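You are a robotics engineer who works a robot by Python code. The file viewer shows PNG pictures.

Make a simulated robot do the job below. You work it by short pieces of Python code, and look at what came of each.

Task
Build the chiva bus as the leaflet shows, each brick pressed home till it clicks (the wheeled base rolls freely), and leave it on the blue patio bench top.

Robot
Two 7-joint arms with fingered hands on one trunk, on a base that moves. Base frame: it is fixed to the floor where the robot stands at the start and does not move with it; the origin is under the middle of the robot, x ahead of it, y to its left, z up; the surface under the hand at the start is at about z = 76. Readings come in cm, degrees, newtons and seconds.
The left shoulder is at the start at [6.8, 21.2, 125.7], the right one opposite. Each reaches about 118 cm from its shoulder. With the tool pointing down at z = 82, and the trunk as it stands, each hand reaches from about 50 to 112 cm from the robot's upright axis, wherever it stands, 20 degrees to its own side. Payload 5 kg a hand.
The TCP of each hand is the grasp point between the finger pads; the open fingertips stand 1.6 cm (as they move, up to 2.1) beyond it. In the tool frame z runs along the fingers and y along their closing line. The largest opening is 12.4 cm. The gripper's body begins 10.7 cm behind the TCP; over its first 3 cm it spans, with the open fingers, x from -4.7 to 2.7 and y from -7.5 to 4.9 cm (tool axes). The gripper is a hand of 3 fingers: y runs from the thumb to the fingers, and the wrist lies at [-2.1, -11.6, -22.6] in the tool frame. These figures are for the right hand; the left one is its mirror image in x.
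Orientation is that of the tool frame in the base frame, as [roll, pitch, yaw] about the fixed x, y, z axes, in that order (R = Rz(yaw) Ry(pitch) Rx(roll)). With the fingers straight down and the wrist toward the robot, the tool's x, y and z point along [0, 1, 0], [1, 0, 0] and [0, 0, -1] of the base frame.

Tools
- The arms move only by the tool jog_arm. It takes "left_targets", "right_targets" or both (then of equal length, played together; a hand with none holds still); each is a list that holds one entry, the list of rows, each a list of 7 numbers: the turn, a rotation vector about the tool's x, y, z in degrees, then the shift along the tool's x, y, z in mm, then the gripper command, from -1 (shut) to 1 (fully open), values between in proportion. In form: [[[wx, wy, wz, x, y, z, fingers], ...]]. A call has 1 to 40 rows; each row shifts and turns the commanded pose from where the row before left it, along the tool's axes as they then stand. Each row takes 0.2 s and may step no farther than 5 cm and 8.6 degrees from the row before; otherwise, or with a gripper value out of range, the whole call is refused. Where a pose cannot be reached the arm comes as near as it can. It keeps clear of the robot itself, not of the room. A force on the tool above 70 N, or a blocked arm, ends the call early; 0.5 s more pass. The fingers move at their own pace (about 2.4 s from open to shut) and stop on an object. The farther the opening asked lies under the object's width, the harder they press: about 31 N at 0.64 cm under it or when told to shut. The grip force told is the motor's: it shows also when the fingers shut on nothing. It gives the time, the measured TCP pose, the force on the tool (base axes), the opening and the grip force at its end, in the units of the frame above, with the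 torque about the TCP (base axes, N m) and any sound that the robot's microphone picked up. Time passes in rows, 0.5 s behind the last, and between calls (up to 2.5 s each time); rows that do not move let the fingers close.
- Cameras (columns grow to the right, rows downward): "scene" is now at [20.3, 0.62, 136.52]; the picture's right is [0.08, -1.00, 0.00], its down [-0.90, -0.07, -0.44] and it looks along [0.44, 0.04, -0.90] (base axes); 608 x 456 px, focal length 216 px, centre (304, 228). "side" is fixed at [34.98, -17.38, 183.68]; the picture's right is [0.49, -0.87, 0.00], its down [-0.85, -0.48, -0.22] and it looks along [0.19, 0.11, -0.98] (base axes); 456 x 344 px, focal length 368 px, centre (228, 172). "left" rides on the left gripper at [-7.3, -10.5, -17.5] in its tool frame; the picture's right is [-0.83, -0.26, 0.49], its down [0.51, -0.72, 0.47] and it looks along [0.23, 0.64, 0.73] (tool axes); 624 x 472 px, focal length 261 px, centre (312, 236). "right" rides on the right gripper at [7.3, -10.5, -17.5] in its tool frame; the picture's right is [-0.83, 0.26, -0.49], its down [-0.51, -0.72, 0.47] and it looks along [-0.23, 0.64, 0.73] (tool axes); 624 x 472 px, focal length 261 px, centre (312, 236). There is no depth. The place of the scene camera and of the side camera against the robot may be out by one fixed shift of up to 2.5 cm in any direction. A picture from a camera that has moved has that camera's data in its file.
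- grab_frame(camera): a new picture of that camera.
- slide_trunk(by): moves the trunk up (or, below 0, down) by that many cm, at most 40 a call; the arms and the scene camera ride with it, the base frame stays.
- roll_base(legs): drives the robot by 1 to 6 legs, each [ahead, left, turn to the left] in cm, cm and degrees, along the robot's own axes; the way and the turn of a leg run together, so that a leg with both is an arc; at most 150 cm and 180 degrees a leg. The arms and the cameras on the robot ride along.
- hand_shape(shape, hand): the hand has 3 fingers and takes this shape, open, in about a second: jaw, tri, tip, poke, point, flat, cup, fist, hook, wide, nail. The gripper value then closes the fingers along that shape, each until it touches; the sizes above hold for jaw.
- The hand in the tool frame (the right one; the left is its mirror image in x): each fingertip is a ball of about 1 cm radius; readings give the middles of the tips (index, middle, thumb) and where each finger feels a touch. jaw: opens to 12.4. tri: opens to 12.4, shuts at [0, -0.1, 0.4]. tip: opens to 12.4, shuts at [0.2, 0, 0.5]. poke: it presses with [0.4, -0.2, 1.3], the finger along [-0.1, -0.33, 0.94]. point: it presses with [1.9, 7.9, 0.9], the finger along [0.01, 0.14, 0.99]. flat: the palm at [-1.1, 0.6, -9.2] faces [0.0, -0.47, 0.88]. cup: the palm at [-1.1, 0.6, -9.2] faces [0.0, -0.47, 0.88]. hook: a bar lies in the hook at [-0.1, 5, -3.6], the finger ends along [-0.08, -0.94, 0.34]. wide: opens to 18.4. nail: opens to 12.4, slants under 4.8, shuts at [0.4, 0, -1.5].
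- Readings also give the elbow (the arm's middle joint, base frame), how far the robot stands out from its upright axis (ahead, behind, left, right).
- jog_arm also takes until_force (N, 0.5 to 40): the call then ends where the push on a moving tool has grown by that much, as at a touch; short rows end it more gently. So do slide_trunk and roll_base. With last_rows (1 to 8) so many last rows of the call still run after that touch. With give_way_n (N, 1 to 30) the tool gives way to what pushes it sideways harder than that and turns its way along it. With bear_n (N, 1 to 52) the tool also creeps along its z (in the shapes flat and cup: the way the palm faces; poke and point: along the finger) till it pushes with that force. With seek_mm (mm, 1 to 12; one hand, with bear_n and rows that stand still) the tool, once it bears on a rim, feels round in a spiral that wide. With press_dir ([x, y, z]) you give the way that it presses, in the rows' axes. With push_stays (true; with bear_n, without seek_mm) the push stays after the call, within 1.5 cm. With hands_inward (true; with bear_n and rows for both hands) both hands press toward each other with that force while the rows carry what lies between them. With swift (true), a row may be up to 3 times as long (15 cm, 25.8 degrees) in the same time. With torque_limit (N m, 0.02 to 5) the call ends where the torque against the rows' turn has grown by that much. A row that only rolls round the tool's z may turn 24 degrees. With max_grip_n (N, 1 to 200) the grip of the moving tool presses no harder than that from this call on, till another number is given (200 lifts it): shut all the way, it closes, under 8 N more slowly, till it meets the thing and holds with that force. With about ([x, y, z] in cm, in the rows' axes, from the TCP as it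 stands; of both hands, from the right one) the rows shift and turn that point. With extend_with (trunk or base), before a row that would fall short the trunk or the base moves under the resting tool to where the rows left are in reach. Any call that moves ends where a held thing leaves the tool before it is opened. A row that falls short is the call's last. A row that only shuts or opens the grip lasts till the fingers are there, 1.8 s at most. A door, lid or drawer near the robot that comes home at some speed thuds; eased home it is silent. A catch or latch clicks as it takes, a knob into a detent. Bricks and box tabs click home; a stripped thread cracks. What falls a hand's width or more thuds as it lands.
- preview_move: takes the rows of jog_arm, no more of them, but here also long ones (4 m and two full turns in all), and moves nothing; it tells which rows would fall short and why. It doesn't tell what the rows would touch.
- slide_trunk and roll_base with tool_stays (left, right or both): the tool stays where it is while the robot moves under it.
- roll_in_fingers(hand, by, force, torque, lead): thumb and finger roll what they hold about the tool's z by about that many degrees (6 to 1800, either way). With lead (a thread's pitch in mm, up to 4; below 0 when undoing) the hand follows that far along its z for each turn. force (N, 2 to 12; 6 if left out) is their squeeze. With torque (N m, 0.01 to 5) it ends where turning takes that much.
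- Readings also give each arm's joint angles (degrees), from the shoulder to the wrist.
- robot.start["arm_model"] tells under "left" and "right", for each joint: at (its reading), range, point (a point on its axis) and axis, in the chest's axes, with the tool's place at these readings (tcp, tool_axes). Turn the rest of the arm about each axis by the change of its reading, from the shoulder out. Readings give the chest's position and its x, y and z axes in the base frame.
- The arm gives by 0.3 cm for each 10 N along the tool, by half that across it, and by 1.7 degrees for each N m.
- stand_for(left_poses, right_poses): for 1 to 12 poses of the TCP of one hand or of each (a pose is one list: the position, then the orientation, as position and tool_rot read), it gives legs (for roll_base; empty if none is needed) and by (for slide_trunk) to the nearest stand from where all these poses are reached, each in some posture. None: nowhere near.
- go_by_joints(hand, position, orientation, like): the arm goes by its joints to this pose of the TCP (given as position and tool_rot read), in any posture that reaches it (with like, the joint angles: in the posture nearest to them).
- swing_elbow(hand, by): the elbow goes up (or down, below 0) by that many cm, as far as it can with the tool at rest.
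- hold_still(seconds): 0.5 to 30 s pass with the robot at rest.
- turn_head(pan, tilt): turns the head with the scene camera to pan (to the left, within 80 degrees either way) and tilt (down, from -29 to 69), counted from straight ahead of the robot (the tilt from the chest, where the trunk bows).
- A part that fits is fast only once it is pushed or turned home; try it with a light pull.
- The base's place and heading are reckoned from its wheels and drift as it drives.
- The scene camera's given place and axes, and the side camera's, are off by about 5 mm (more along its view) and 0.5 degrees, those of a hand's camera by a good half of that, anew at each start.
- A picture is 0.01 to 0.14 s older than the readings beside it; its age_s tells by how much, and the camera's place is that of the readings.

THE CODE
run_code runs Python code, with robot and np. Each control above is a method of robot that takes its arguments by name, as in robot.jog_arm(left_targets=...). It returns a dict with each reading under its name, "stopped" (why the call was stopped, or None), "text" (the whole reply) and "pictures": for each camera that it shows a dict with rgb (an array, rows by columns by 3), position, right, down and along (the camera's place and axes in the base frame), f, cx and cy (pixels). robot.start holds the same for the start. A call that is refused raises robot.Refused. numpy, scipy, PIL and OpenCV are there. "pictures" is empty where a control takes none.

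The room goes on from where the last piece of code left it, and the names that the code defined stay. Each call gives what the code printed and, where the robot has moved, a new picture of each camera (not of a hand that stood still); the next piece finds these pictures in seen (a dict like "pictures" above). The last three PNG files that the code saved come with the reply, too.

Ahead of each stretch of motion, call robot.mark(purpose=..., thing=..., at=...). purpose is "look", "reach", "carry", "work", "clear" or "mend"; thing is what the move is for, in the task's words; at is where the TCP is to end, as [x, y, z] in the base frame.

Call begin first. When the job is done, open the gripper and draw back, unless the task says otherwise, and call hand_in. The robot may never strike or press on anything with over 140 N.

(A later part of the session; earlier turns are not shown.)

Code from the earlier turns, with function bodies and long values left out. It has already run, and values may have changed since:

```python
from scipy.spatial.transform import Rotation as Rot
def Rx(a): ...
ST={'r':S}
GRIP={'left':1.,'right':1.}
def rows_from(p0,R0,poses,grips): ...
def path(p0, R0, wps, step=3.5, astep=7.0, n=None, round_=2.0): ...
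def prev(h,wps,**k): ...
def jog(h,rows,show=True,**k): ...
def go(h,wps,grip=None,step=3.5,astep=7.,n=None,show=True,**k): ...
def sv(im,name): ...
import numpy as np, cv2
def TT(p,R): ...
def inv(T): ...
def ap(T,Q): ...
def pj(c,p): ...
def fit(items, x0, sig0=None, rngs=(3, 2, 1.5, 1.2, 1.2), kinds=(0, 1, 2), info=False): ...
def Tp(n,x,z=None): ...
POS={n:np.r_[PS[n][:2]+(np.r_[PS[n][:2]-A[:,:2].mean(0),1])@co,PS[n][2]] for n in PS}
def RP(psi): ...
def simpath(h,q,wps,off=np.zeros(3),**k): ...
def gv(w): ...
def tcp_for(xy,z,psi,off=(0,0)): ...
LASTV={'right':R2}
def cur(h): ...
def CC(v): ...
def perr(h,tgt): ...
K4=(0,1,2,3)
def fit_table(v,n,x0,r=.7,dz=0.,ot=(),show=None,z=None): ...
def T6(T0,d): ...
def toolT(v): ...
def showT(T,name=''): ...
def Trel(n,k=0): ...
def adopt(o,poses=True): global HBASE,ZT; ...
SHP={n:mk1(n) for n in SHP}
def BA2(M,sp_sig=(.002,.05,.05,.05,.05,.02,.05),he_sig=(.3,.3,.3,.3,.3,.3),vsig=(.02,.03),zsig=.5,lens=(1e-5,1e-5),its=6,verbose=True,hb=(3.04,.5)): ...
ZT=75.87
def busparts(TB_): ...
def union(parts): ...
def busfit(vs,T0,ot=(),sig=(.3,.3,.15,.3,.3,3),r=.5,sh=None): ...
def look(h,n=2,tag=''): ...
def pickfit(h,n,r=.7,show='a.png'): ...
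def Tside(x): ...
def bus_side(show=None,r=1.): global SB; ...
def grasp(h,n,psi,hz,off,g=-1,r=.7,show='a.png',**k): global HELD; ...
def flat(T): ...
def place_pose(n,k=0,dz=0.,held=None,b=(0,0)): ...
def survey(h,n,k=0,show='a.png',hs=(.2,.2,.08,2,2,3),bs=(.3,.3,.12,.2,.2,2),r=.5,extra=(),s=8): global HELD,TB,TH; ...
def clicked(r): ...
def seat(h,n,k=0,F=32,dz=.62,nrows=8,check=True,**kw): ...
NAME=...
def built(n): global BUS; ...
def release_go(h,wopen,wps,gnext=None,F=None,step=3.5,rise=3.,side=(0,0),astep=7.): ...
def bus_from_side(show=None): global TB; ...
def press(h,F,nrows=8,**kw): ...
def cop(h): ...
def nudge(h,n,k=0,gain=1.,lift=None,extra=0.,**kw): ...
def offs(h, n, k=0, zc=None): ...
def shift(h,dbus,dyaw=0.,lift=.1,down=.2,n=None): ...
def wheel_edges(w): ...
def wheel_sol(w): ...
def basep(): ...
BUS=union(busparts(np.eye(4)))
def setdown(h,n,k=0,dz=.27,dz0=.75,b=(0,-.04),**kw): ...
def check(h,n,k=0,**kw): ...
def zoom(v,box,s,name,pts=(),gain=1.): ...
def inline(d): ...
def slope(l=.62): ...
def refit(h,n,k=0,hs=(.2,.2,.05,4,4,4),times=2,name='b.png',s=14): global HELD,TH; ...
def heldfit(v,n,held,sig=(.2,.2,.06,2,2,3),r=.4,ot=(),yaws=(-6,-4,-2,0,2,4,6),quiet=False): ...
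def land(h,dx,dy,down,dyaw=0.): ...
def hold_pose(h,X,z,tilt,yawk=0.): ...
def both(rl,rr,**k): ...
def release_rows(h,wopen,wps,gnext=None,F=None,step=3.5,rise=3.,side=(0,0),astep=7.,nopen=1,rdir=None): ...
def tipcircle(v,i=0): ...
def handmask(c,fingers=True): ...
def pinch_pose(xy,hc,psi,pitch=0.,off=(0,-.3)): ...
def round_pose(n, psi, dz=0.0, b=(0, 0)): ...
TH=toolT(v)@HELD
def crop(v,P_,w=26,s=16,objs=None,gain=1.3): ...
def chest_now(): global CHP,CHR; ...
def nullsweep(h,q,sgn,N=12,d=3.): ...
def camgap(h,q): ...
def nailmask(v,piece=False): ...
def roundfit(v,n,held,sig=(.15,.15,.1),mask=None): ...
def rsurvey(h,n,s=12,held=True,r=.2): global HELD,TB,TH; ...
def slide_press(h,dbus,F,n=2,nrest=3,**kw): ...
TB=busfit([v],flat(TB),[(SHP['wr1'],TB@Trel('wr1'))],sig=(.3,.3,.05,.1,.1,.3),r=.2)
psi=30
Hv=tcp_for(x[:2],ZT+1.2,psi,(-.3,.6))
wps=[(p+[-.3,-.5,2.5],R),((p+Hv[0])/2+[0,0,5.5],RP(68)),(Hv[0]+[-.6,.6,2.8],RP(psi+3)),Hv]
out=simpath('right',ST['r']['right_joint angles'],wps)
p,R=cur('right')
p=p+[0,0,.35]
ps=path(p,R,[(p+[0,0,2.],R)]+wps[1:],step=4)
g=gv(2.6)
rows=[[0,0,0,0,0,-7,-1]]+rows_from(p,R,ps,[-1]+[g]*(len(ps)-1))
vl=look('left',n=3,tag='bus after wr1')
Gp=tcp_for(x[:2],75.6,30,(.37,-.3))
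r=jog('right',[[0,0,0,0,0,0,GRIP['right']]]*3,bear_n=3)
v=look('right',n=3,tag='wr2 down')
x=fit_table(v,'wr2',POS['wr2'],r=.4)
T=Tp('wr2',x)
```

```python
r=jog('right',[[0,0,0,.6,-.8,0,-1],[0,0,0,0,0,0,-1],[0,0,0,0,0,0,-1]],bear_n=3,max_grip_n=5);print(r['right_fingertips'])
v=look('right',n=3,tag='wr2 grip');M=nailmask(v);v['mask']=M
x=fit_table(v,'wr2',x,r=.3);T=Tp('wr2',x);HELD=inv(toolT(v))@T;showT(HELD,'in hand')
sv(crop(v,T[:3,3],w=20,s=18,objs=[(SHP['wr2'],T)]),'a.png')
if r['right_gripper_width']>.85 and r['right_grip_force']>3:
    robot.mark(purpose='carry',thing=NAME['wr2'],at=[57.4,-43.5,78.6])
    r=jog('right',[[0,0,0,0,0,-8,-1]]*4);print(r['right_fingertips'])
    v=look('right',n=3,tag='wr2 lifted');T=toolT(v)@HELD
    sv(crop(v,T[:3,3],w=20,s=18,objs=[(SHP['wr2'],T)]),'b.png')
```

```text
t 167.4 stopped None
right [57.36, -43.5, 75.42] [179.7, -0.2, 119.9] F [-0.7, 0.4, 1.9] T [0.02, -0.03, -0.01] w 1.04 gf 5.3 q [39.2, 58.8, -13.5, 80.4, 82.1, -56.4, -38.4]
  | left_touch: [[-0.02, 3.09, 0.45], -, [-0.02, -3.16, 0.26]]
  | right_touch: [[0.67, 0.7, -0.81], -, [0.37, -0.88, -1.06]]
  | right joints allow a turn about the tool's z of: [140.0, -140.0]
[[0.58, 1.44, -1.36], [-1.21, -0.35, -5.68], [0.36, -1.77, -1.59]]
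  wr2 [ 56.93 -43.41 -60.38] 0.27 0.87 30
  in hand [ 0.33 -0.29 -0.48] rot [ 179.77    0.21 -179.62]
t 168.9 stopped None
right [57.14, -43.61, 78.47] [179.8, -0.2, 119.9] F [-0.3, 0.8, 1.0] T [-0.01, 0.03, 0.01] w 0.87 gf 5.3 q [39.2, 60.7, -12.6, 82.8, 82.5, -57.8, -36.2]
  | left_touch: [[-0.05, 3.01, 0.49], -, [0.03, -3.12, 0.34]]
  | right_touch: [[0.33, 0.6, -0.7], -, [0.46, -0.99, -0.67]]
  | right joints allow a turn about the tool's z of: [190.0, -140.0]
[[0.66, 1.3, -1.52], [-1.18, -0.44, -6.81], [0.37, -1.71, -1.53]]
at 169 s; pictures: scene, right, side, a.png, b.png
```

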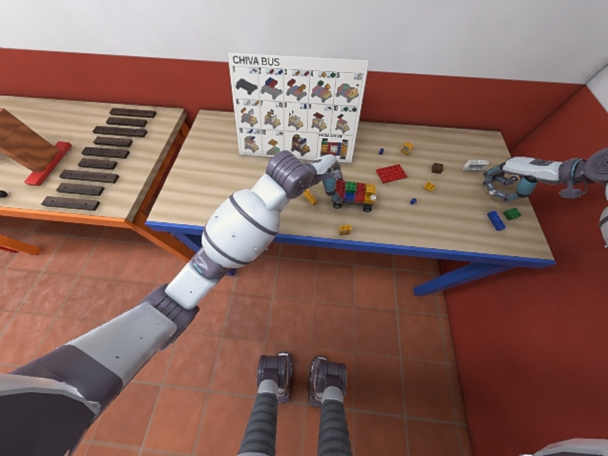

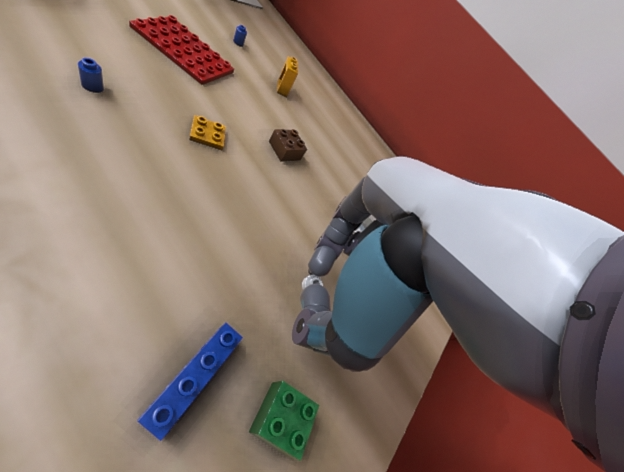

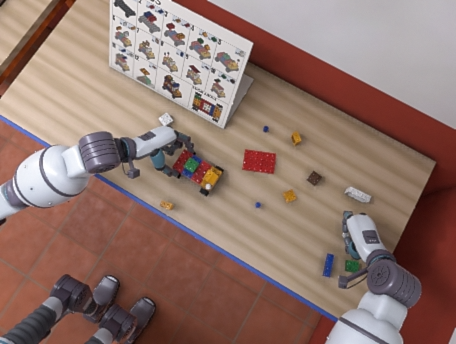

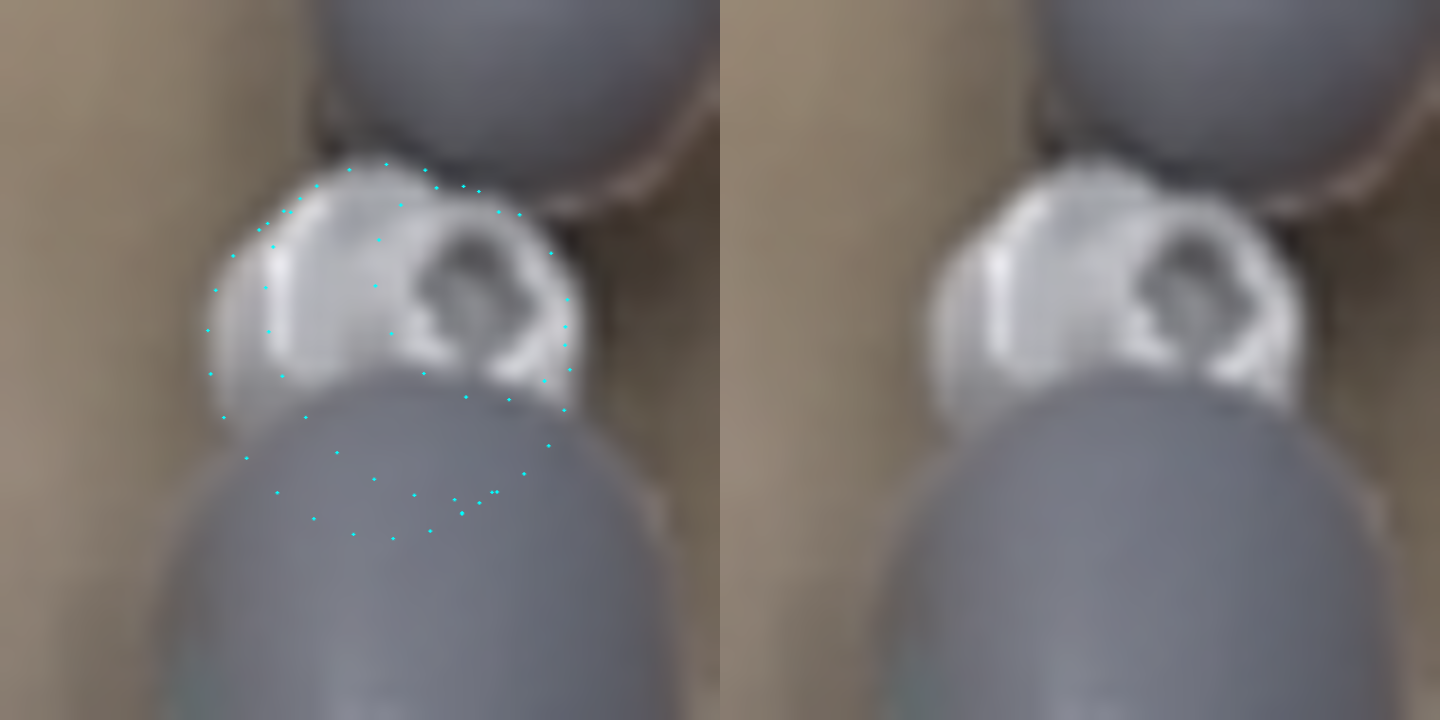

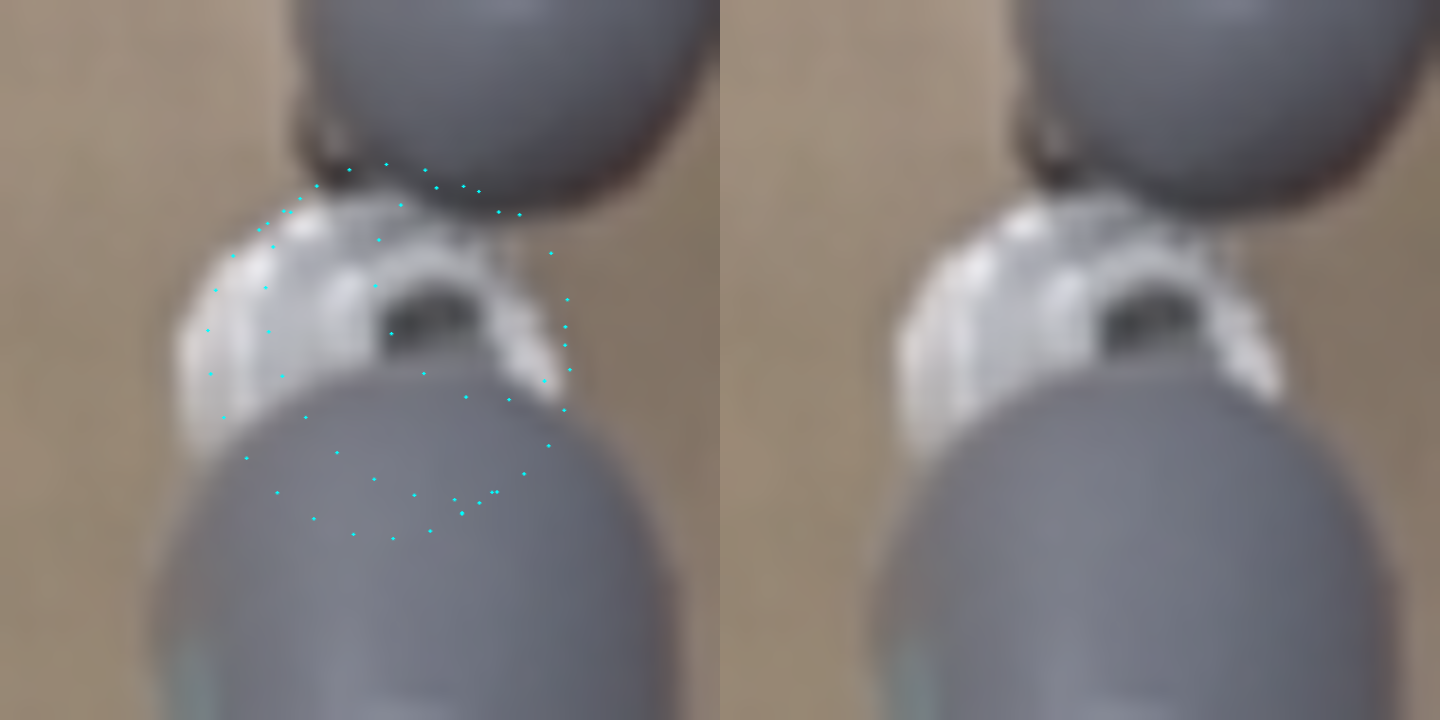

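```python
HELD[:3,3]=[.32,-.365,-.18];HELD[:3,:3]=Rx(180)
H=round_pose('wr2',71,dz=.9,b=(0,.25));p,R=cur('right')
wps=[(p+[0,3,2.2],RP(34)),(H[0]+[.4,-4.,1.6],RP(69)),(H[0]+[.2,-.8,1.0],H[1]),H]
robot.mark(purpose='carry',thing=NAME['wr2'],at=[float(a) for a in H[0]])
r=go('right',wps,step=3);print(r['right_fingertips'])
d,_=rsurvey('right','wr2',r=.4)
v=LASTV['right'];sv(crop(v,TH[:3,3],w=18,s=20,objs=[(SHP['wr2'],TH)]),'b.png')
vl=look('left',n=3,tag='wr2 over L');sv(crop(vl,TH[:3,3],w=36,s=10,objs=[(SHP['wr2'],TH),(BUS,TB)]),'c.png')
```

```text
t 172.2 stopped None
right [55.41, -3.23, 81.73] [-180.0, 0.1, 160.9] F [0.7, -0.2, 0.4] T [0.02, -0.03, -0.01] w 0.87 gf 5.1 q [55.8, 41.7, -33.2, 102.9, 73.1, -74.3, -36.7]
  | left_touch: [[0.01, 3.06, 0.55], -, [-0.02, -3.16, 0.29]]
  | right_touch: [[0.47, 0.67, -0.68], -, [0.41, -1.0, -0.7]]
  | right joints allow a turn about the tool's z of: [120.0, -160.0]
[[0.66, 1.3, -1.52], [-1.18, -0.44, -6.81], [0.37, -1.71, -1.53]]
  held d [-0.01 -0.01  0.  ] 0.28 0.84 32
  held [ 0.31 -0.38 -0.18] rot [180.   0.   0.]
  fit6 d [ 0.   -0.02  0.04 -0.01 -0.   -0.15] 0.3 0.75 1562 sd [0.01 0.01 0.02 0.08 0.08 0.07]
  bus [52.26  2.01 79.06] rot [  0.    -0.01 -92.81]
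  offset [-0.21  0.63  0.91] yaw -106.16
at 172 s; pictures: scene, right, side, a.png, b.png, c.png
```

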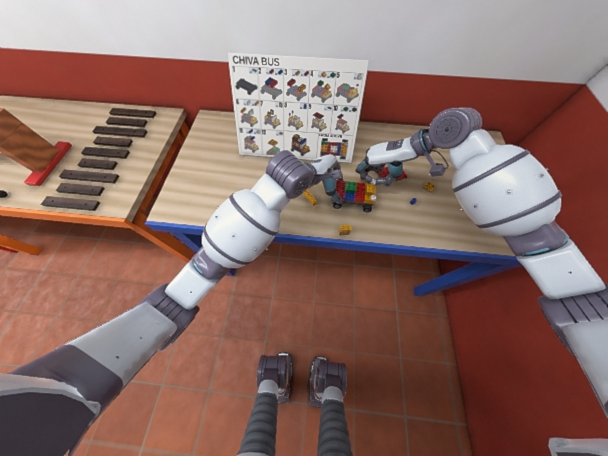

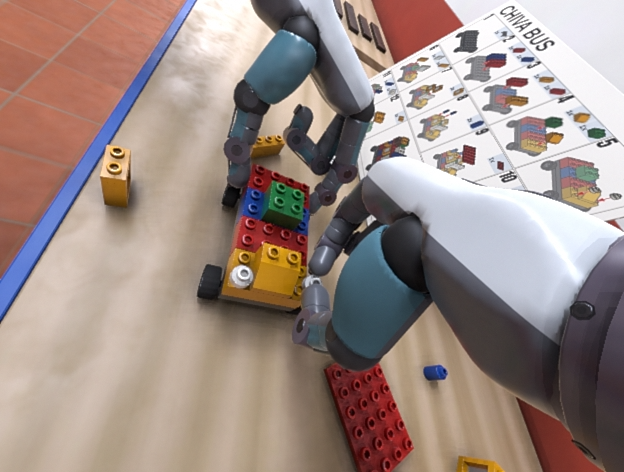

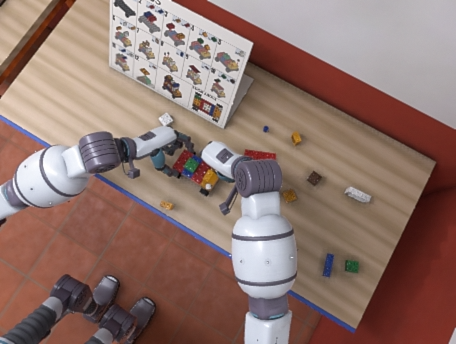

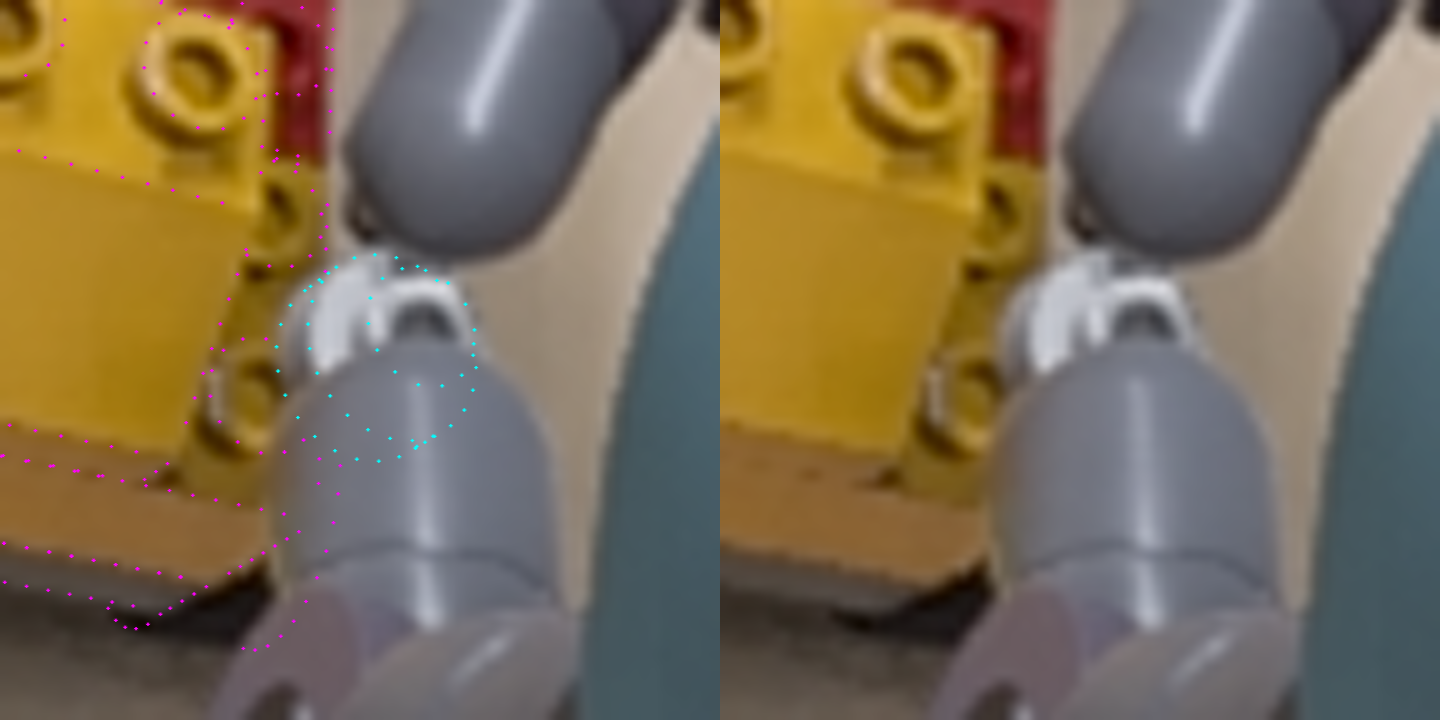

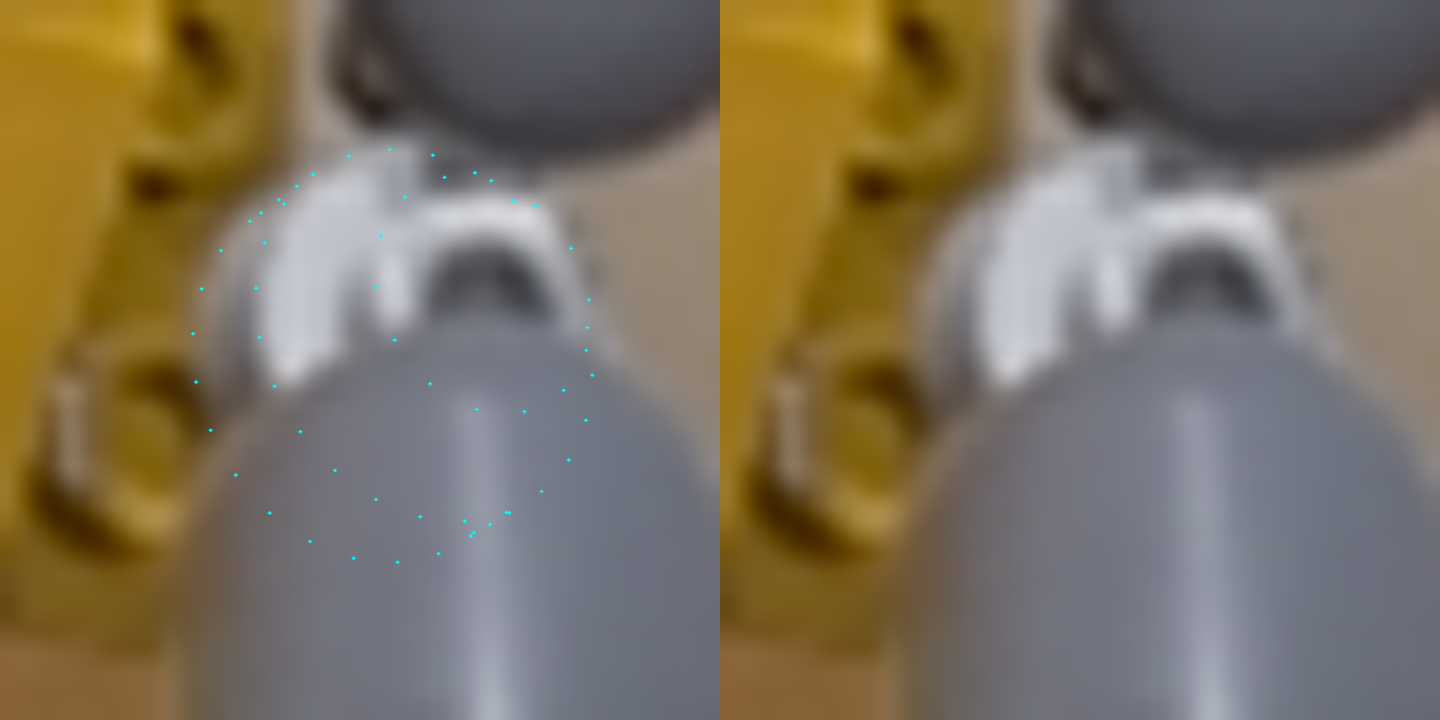

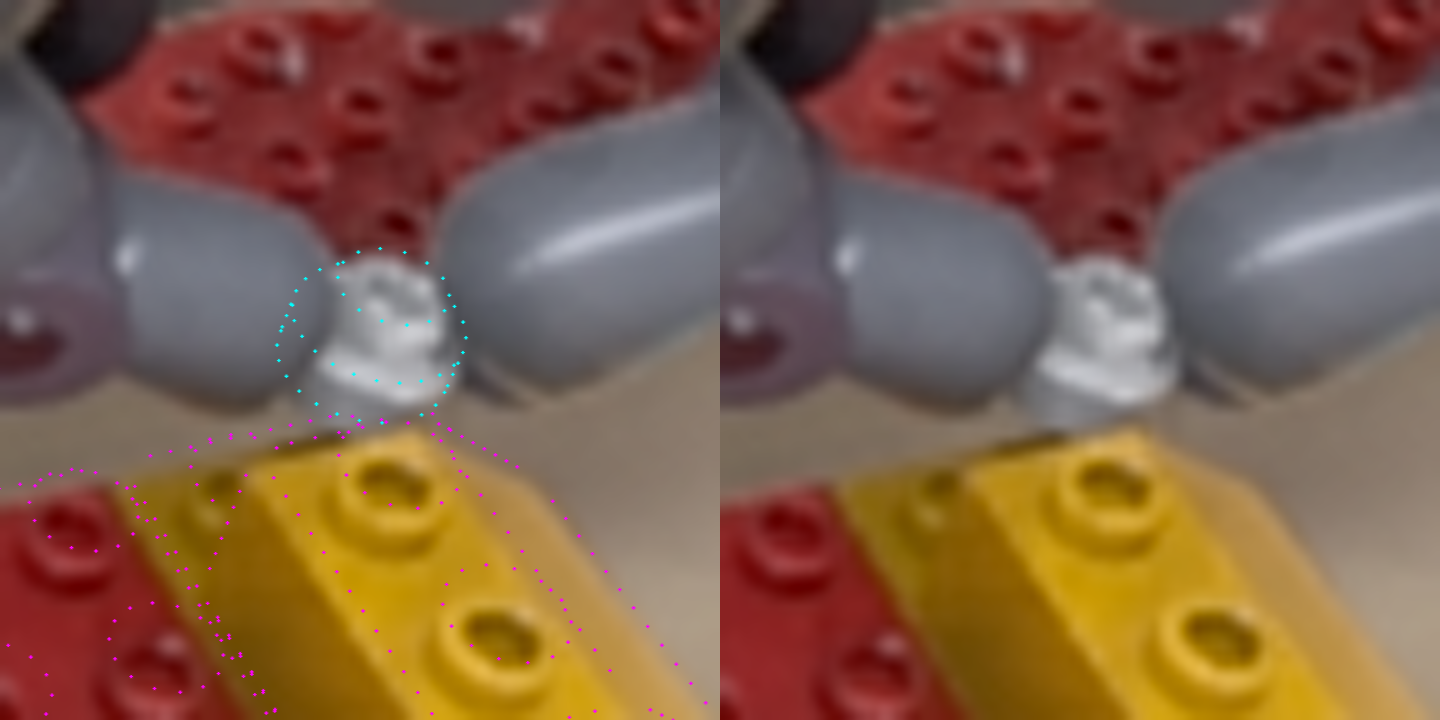

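```python
robot.mark(purpose='work',thing=NAME['wr2'],at=[float(a) for a in round_pose('wr2',71)[0]])
p,R=cur('right');B=flat(TB)[:3,:3];e=B@[-d[0]+.02,-d[1]-.0,0]
ps=[(p+e*.7-[0,0,.1],R),(p+e-[0,0,.25],R),(p+e-[0,0,.42],R),(p+e-[0,0,.56],R)]
r=jog('right',rows_from(p,R,ps,[-1]*4));print(r['right_fingertips'])
d,_=rsurvey('right','wr2',r=.2)
v=LASTV['right'];sv(crop(v,TH[:3,3],w=18,s=20,objs=[(SHP['wr2'],TB@TT([0,0,.4],np.eye(3))@Trel('wr2'))]),'b.png')
```

```text
t 173.3 stopped None
right [54.7, -3.57, 81.27] [179.9, 0.2, 160.9] F [-0.6, 0.1, 0.1] T [0.01, 0.0, 0.04] w 0.9 gf 5.3 q [54.7, 42.4, -33.0, 103.6, 73.1, -73.6, -36.9]
  | left_touch: [[0.03, 3.12, 0.53], -, [-0.01, -3.13, 0.33]]
  | right_touch: [[0.38, 0.6, -0.73], -, [0.43, -1.02, -0.64]]
  | right joints allow a turn about the tool's z of: [140.0, -160.0]
[[0.66, 1.3, -1.52], [-1.18, -0.44, -6.81], [0.37, -1.71, -1.53]]
  held d [-0.04 -0.04  0.  ] 0.32 0.64 33
  held [ 0.27 -0.42 -0.18] rot [180.   0.   0.]
  fit6 d [-0.01 -0.01  0.01 -0.   -0.01 -0.11] 0.29 0.78 1458 sd [0.01 0.01 0.02 0.08 0.08 0.07]
  bus [52.13  2.04 79.06] rot [  0.01  -0.   -92.92]
  offset [ 0.17 -0.01  0.37] yaw -106.06
at 174 s; pictures: scene, right, side, a.png, b.png
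```

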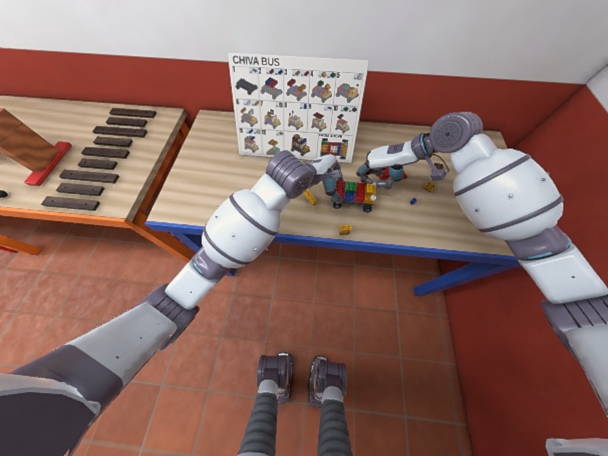

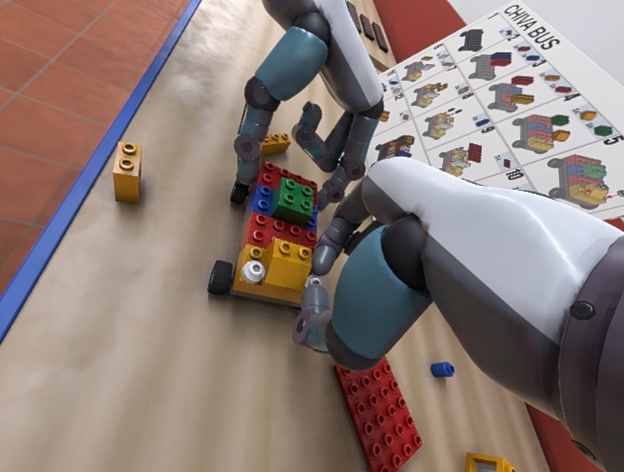

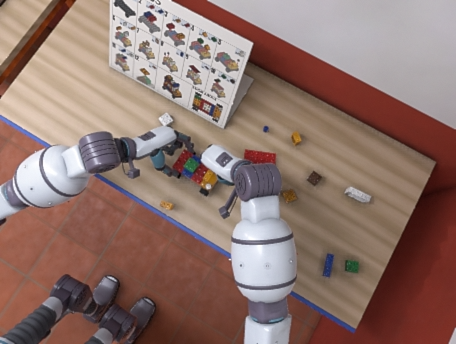

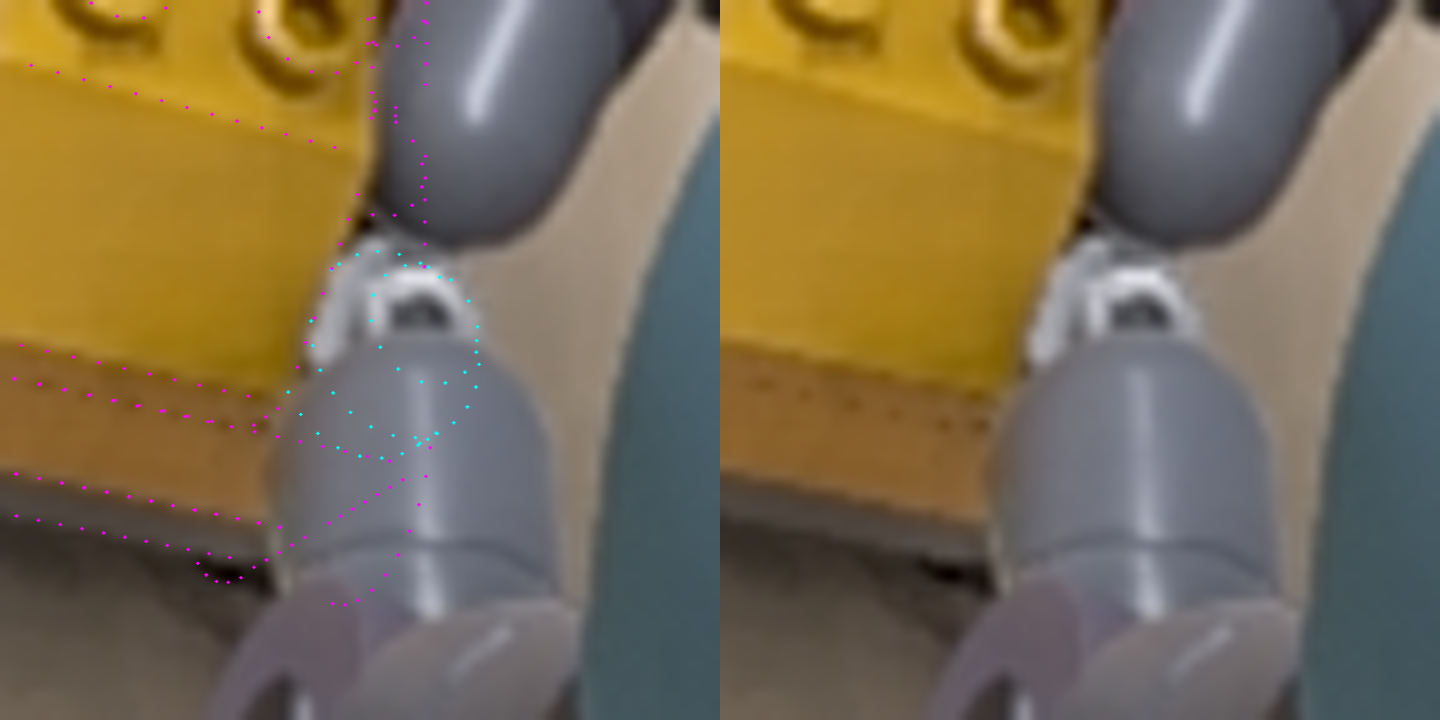

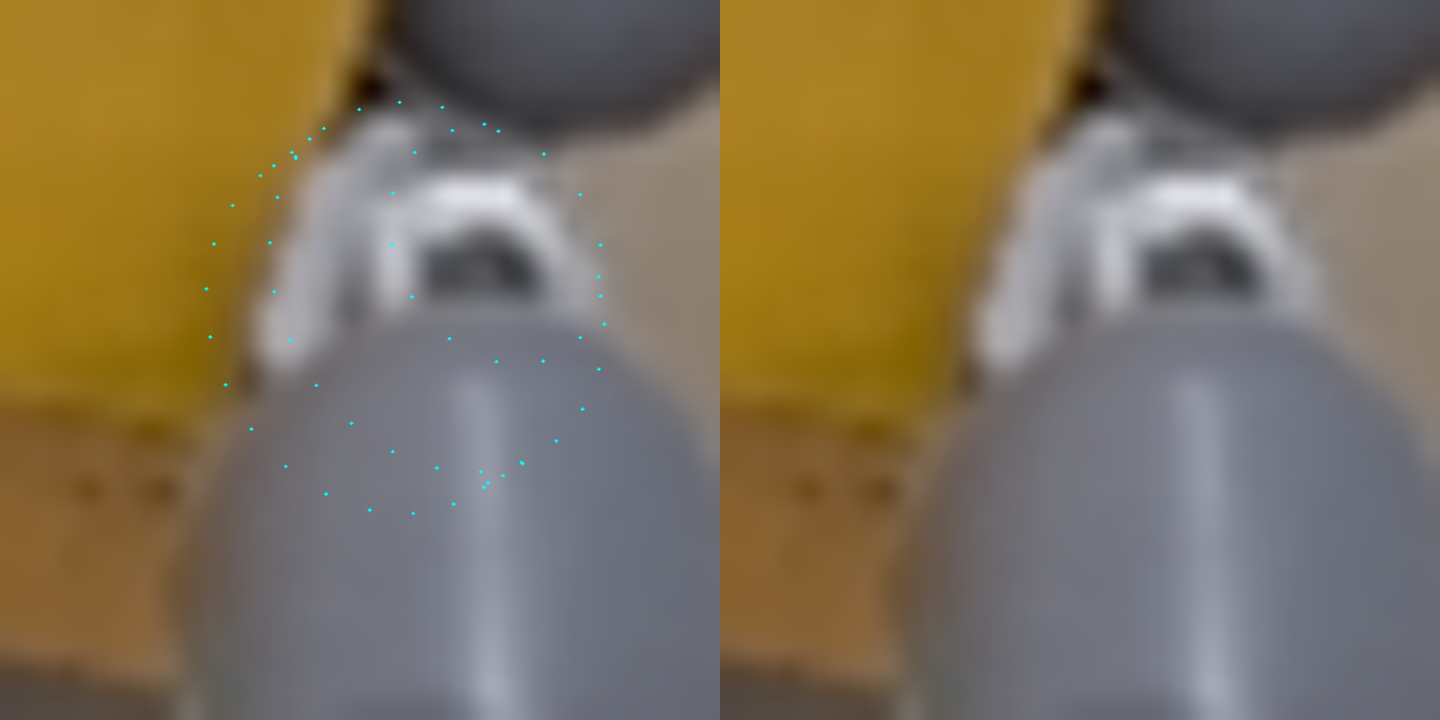

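```python
HELD[:3,3]=[.31,-.38,-.18]
r=land('right',-.14,.03,.16)
d,_=rsurvey('right','wr2',r=.2,held=False)
v=LASTV['right'];sv(crop(v,TH[:3,3],w=18,s=20,objs=[(SHP['wr2'],TB@TT([0,0,.3],np.eye(3))@Trel('wr2'))]),'b.png')
```

```text
t 174.5 stopped None
right [54.75, -3.48, 81.24] [179.9, 0.2, 160.9] F [0.8, -1.7, 2.8] T [0.05, 0.02, 0.05] w 0.81 gf 5.3 q [54.8, 42.2, -33.0, 103.6, 73.1, -73.6, -36.9]
  | left_touch: [[0.01, 3.2, 0.54], -, [0.11, -3.21, 0.27]]
  | right_touch: [[0.37, 0.54, -0.58], -, [1.08, -1.09, -0.65]]
  | right joints allow a turn about the tool's z of: [130.0, -160.0]
  held [ 0.31 -0.38 -0.18] rot [180.   0.   0.]
  fit6 d [-0.01 -0.02 -0.02 -0.02 -0.01 -0.05] 0.29 0.77 1457 sd [0.01 0.01 0.02 0.08 0.08 0.07]
  bus [52.23  2.06 79.05] rot [  0.01  -0.02 -92.97]
  offset [ 0.07 -0.02  0.38] yaw -105.98
at 175 s; pictures: scene, side, a.png, b.png
```

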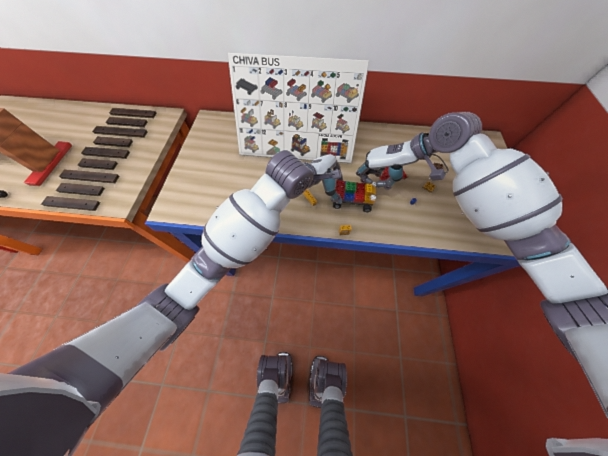

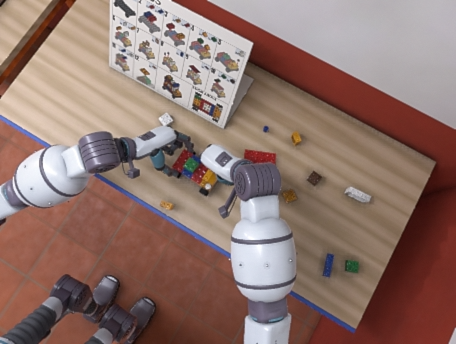

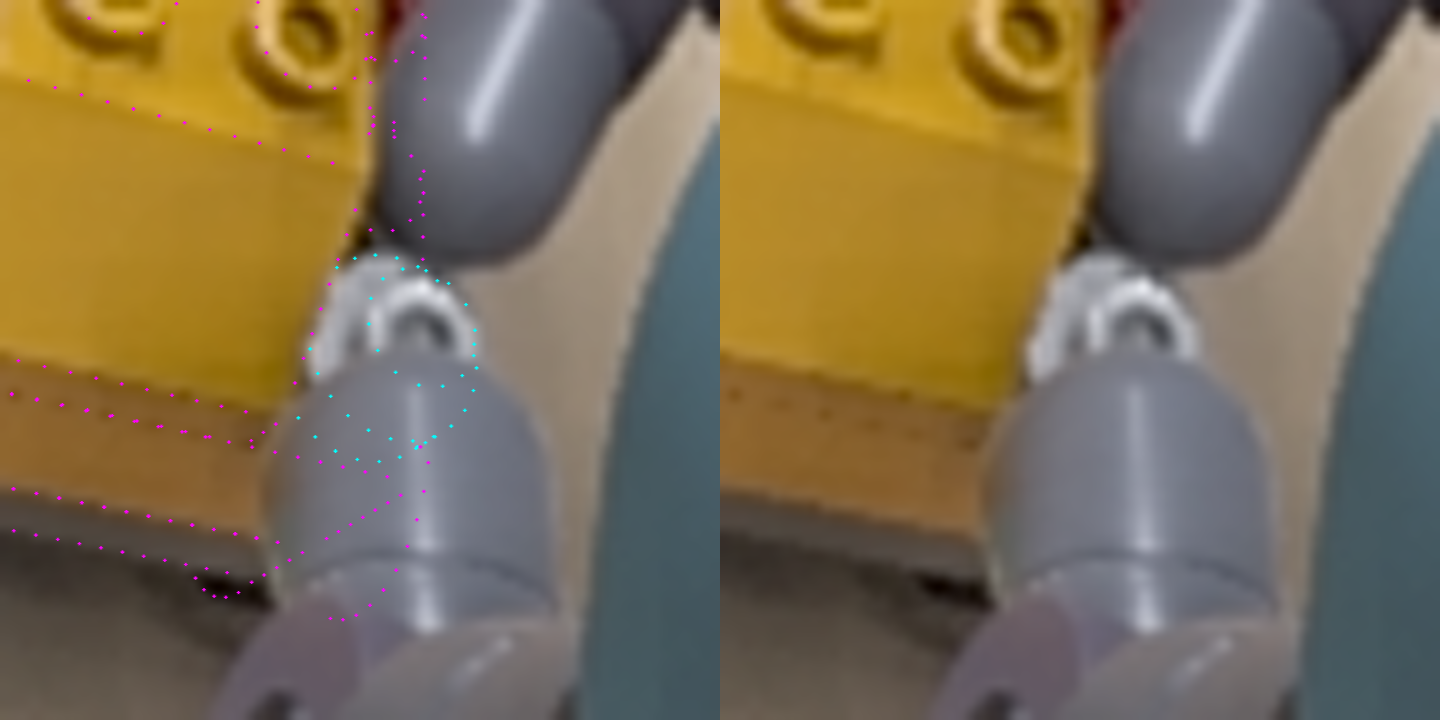

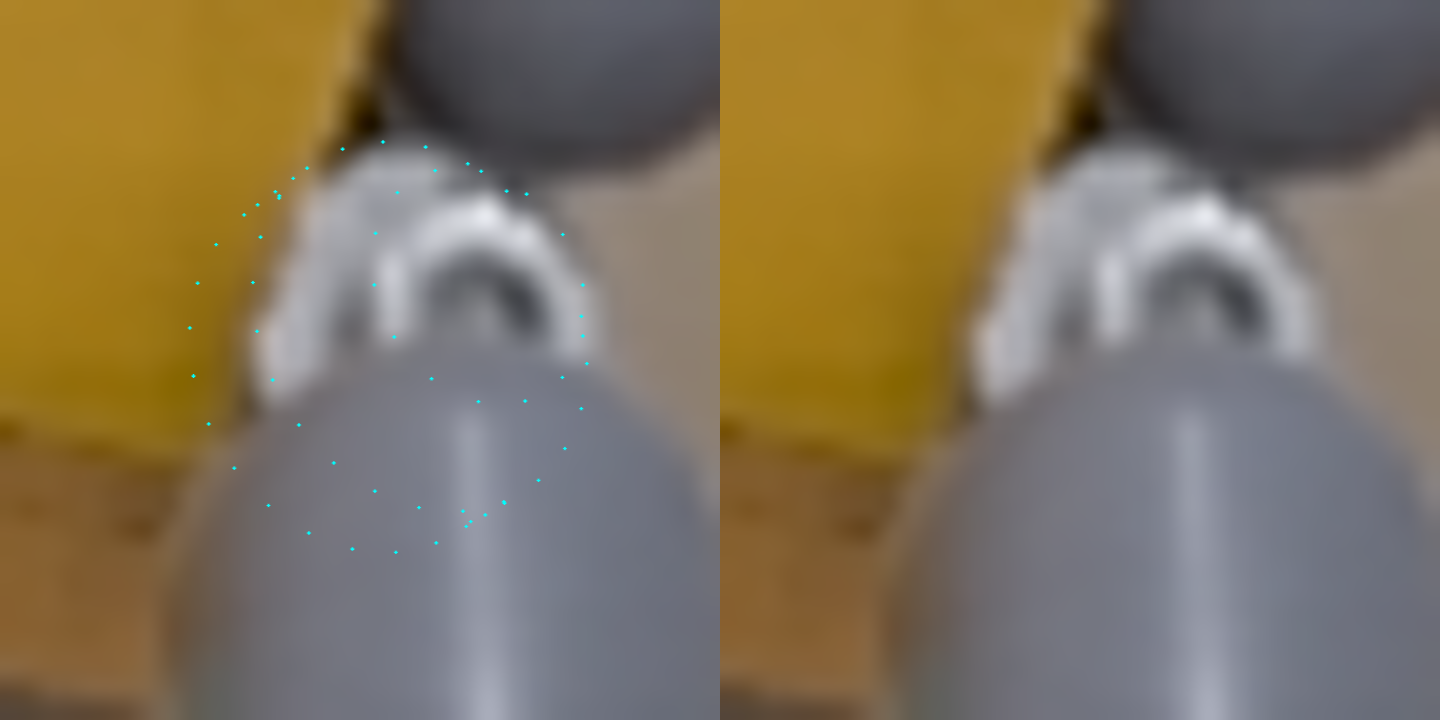

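```python
vl=look('left',n=6,tag='wr2 set L')
TBL=busfit([vl],TB,[(SHP['wr2'],TH)],sig=(.3,.3,.2,.5,.5,1),r=.3);showT(TBL,'bus in left view')
Ts=TBL@TT([0,0,.3],np.eye(3))@Trel('wr2')
sv(crop(vl,ap(Ts,[0,0,.6]),w=20,s=18,objs=[(SHP['wr2'],Ts),(BUS,TBL)]),'c.png')
v=look('right',n=8,tag='wr2 set');Ts=TB@TT([0,0,.3],np.eye(3))@Trel('wr2')
sv(crop(v,ap(Ts,[0,0,.6]),w=14,s=25,objs=[(SHP['wr2'],Ts)],gain=1.5),'b.png')
```

```text
fit6 d [-0.04  0.06  0.12 -0.21  0.04  0.08] 0.3 0.79 1276 sd [0.01 0.02 0.03 0.17 0.15 0.11]
  bus in left view [51.97  2.37 79.17] rot [ -0.03  -0.23 -92.9 ]
at 175 s; pictures: c.png, b.png
```

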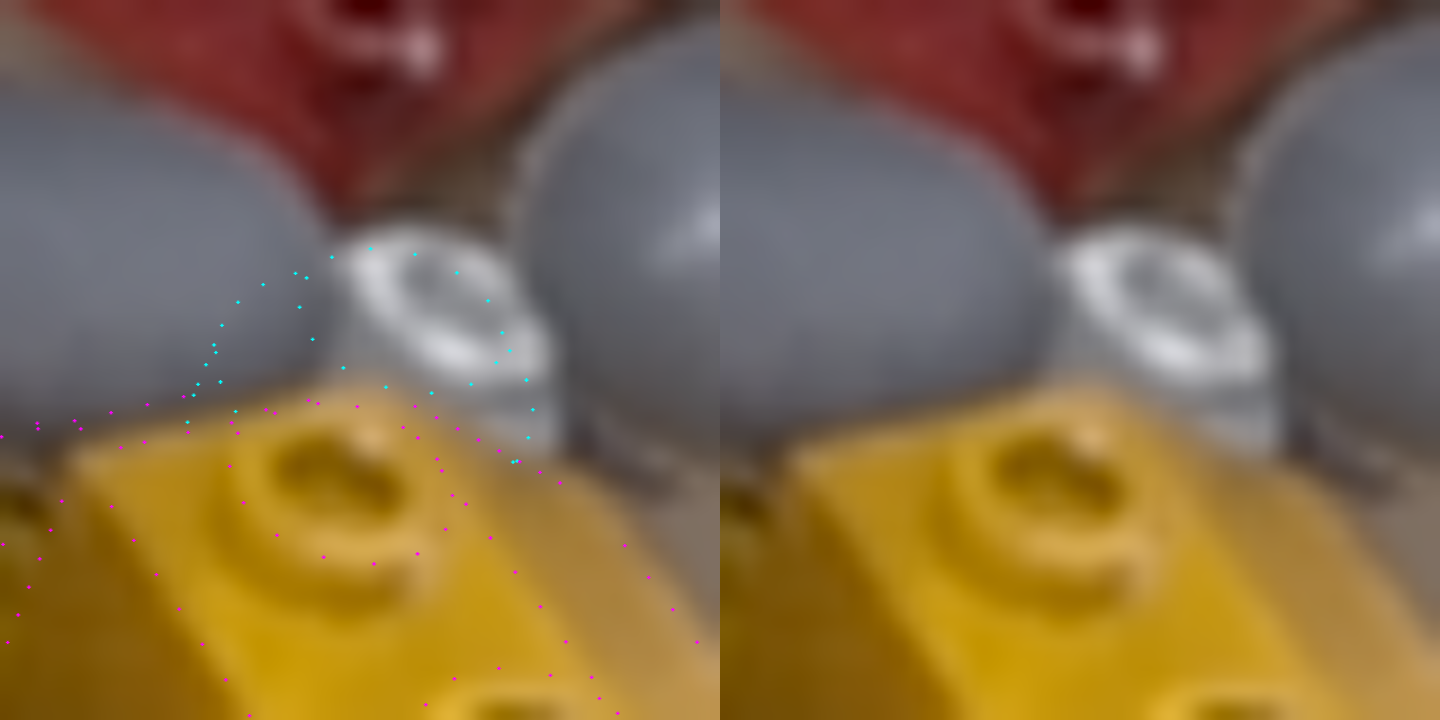

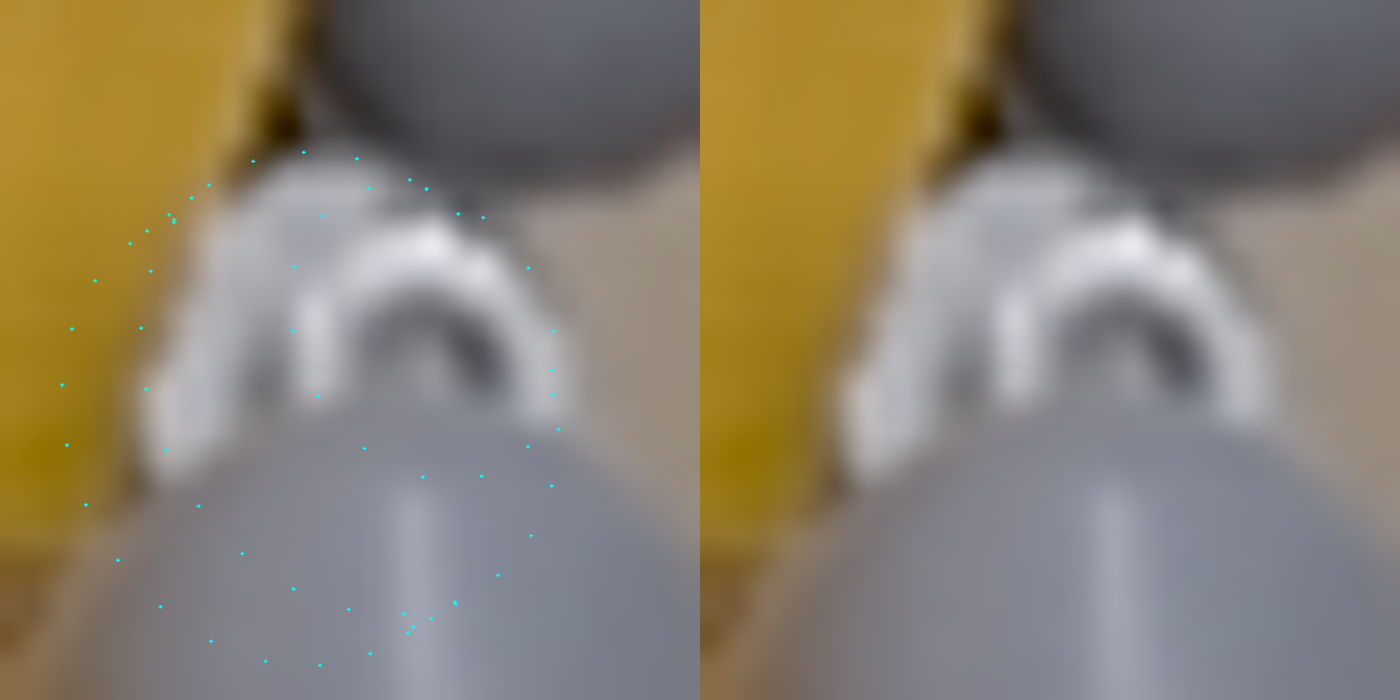

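```python
def cropmask(vv,P_,w,s,polys):
    q=pj(CC(vv),P_);x0,y0=int(q[0]-w),int(q[1]-w);m=np.zeros(vv['rgb'].shape[:2],np.uint8)
    for P in polys: cv2.fillPoly(m,[np.round(((np.array(P,float)/s+[x0,y0])-.5)*8).astype(np.int32)],1,shift=3)
    return m
TsL=TBL@TT([0,0,.3],np.eye(3))@Trel('wr2');TsR=TB@TT([0,0,.3],np.eye(3))@Trel('wr2')
vl['mask']=cropmask(vl,ap(TsL,[0,0,.6]),20,18,[[(0,100),(200,130),(300,200),(335,260),(335,370),(420,385),(560,470),(720,600),(720,720),(0,720)]])
v['mask']=cropmask(v,ap(TsR,[0,0,.6]),14,25,[[(0,0),(280,0),(220,190),(125,400),(150,490),(280,410),(420,385),(560,420),(700,550),(700,700),(0,700)],[(310,0),(320,80),(400,170),(500,200),(700,130),(700,0)]])
def two(dd): 
    D=TT(dd[:3],Rot.from_rotvec([dd[3],dd[4],0],degrees=True).as_matrix())
    return [(CC(v),SHP['wr2'],TsR@D,()),(CC(vl),SHP['wr2'],TsL@D,())]
for x0 in ([.1,0,.1,0,0],[.05,0,.1,0,10]):
    dd,st=fit(two,np.array(x0,float),[.3,.3,.3,20,20],rngs=(1.5,1.5,1.2,1.2,1.,1.),kinds=K4);print(dd,st)
o=two(dd)
sv(np.vstack([crop(vl,ap(TsL,[0,0,.6]),w=14,s=20,objs=[(SHP['wr2'],o[1][2])]),crop(v,ap(TsR,[0,0,.6]),w=14,s=20,objs=[(SHP['wr2'],o[0][2])])]),'c.png')
```

```text
[0.07 0.01 0.14 4.24 6.82] {'rms': 0.28, 'n': 55, 'inl': 0.93, 'sd': array([0.05, 0.06, 0.04, 3.66, 3.87])}
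[0.06 0.02 0.14 4.35 7.81] {'rms': 0.28, 'n': 57, 'inl': 0.88, 'sd': array([0.05, 0.06, 0.04, 3.6 , 3.7 ])}
at 175 s; pictures: c.png
```

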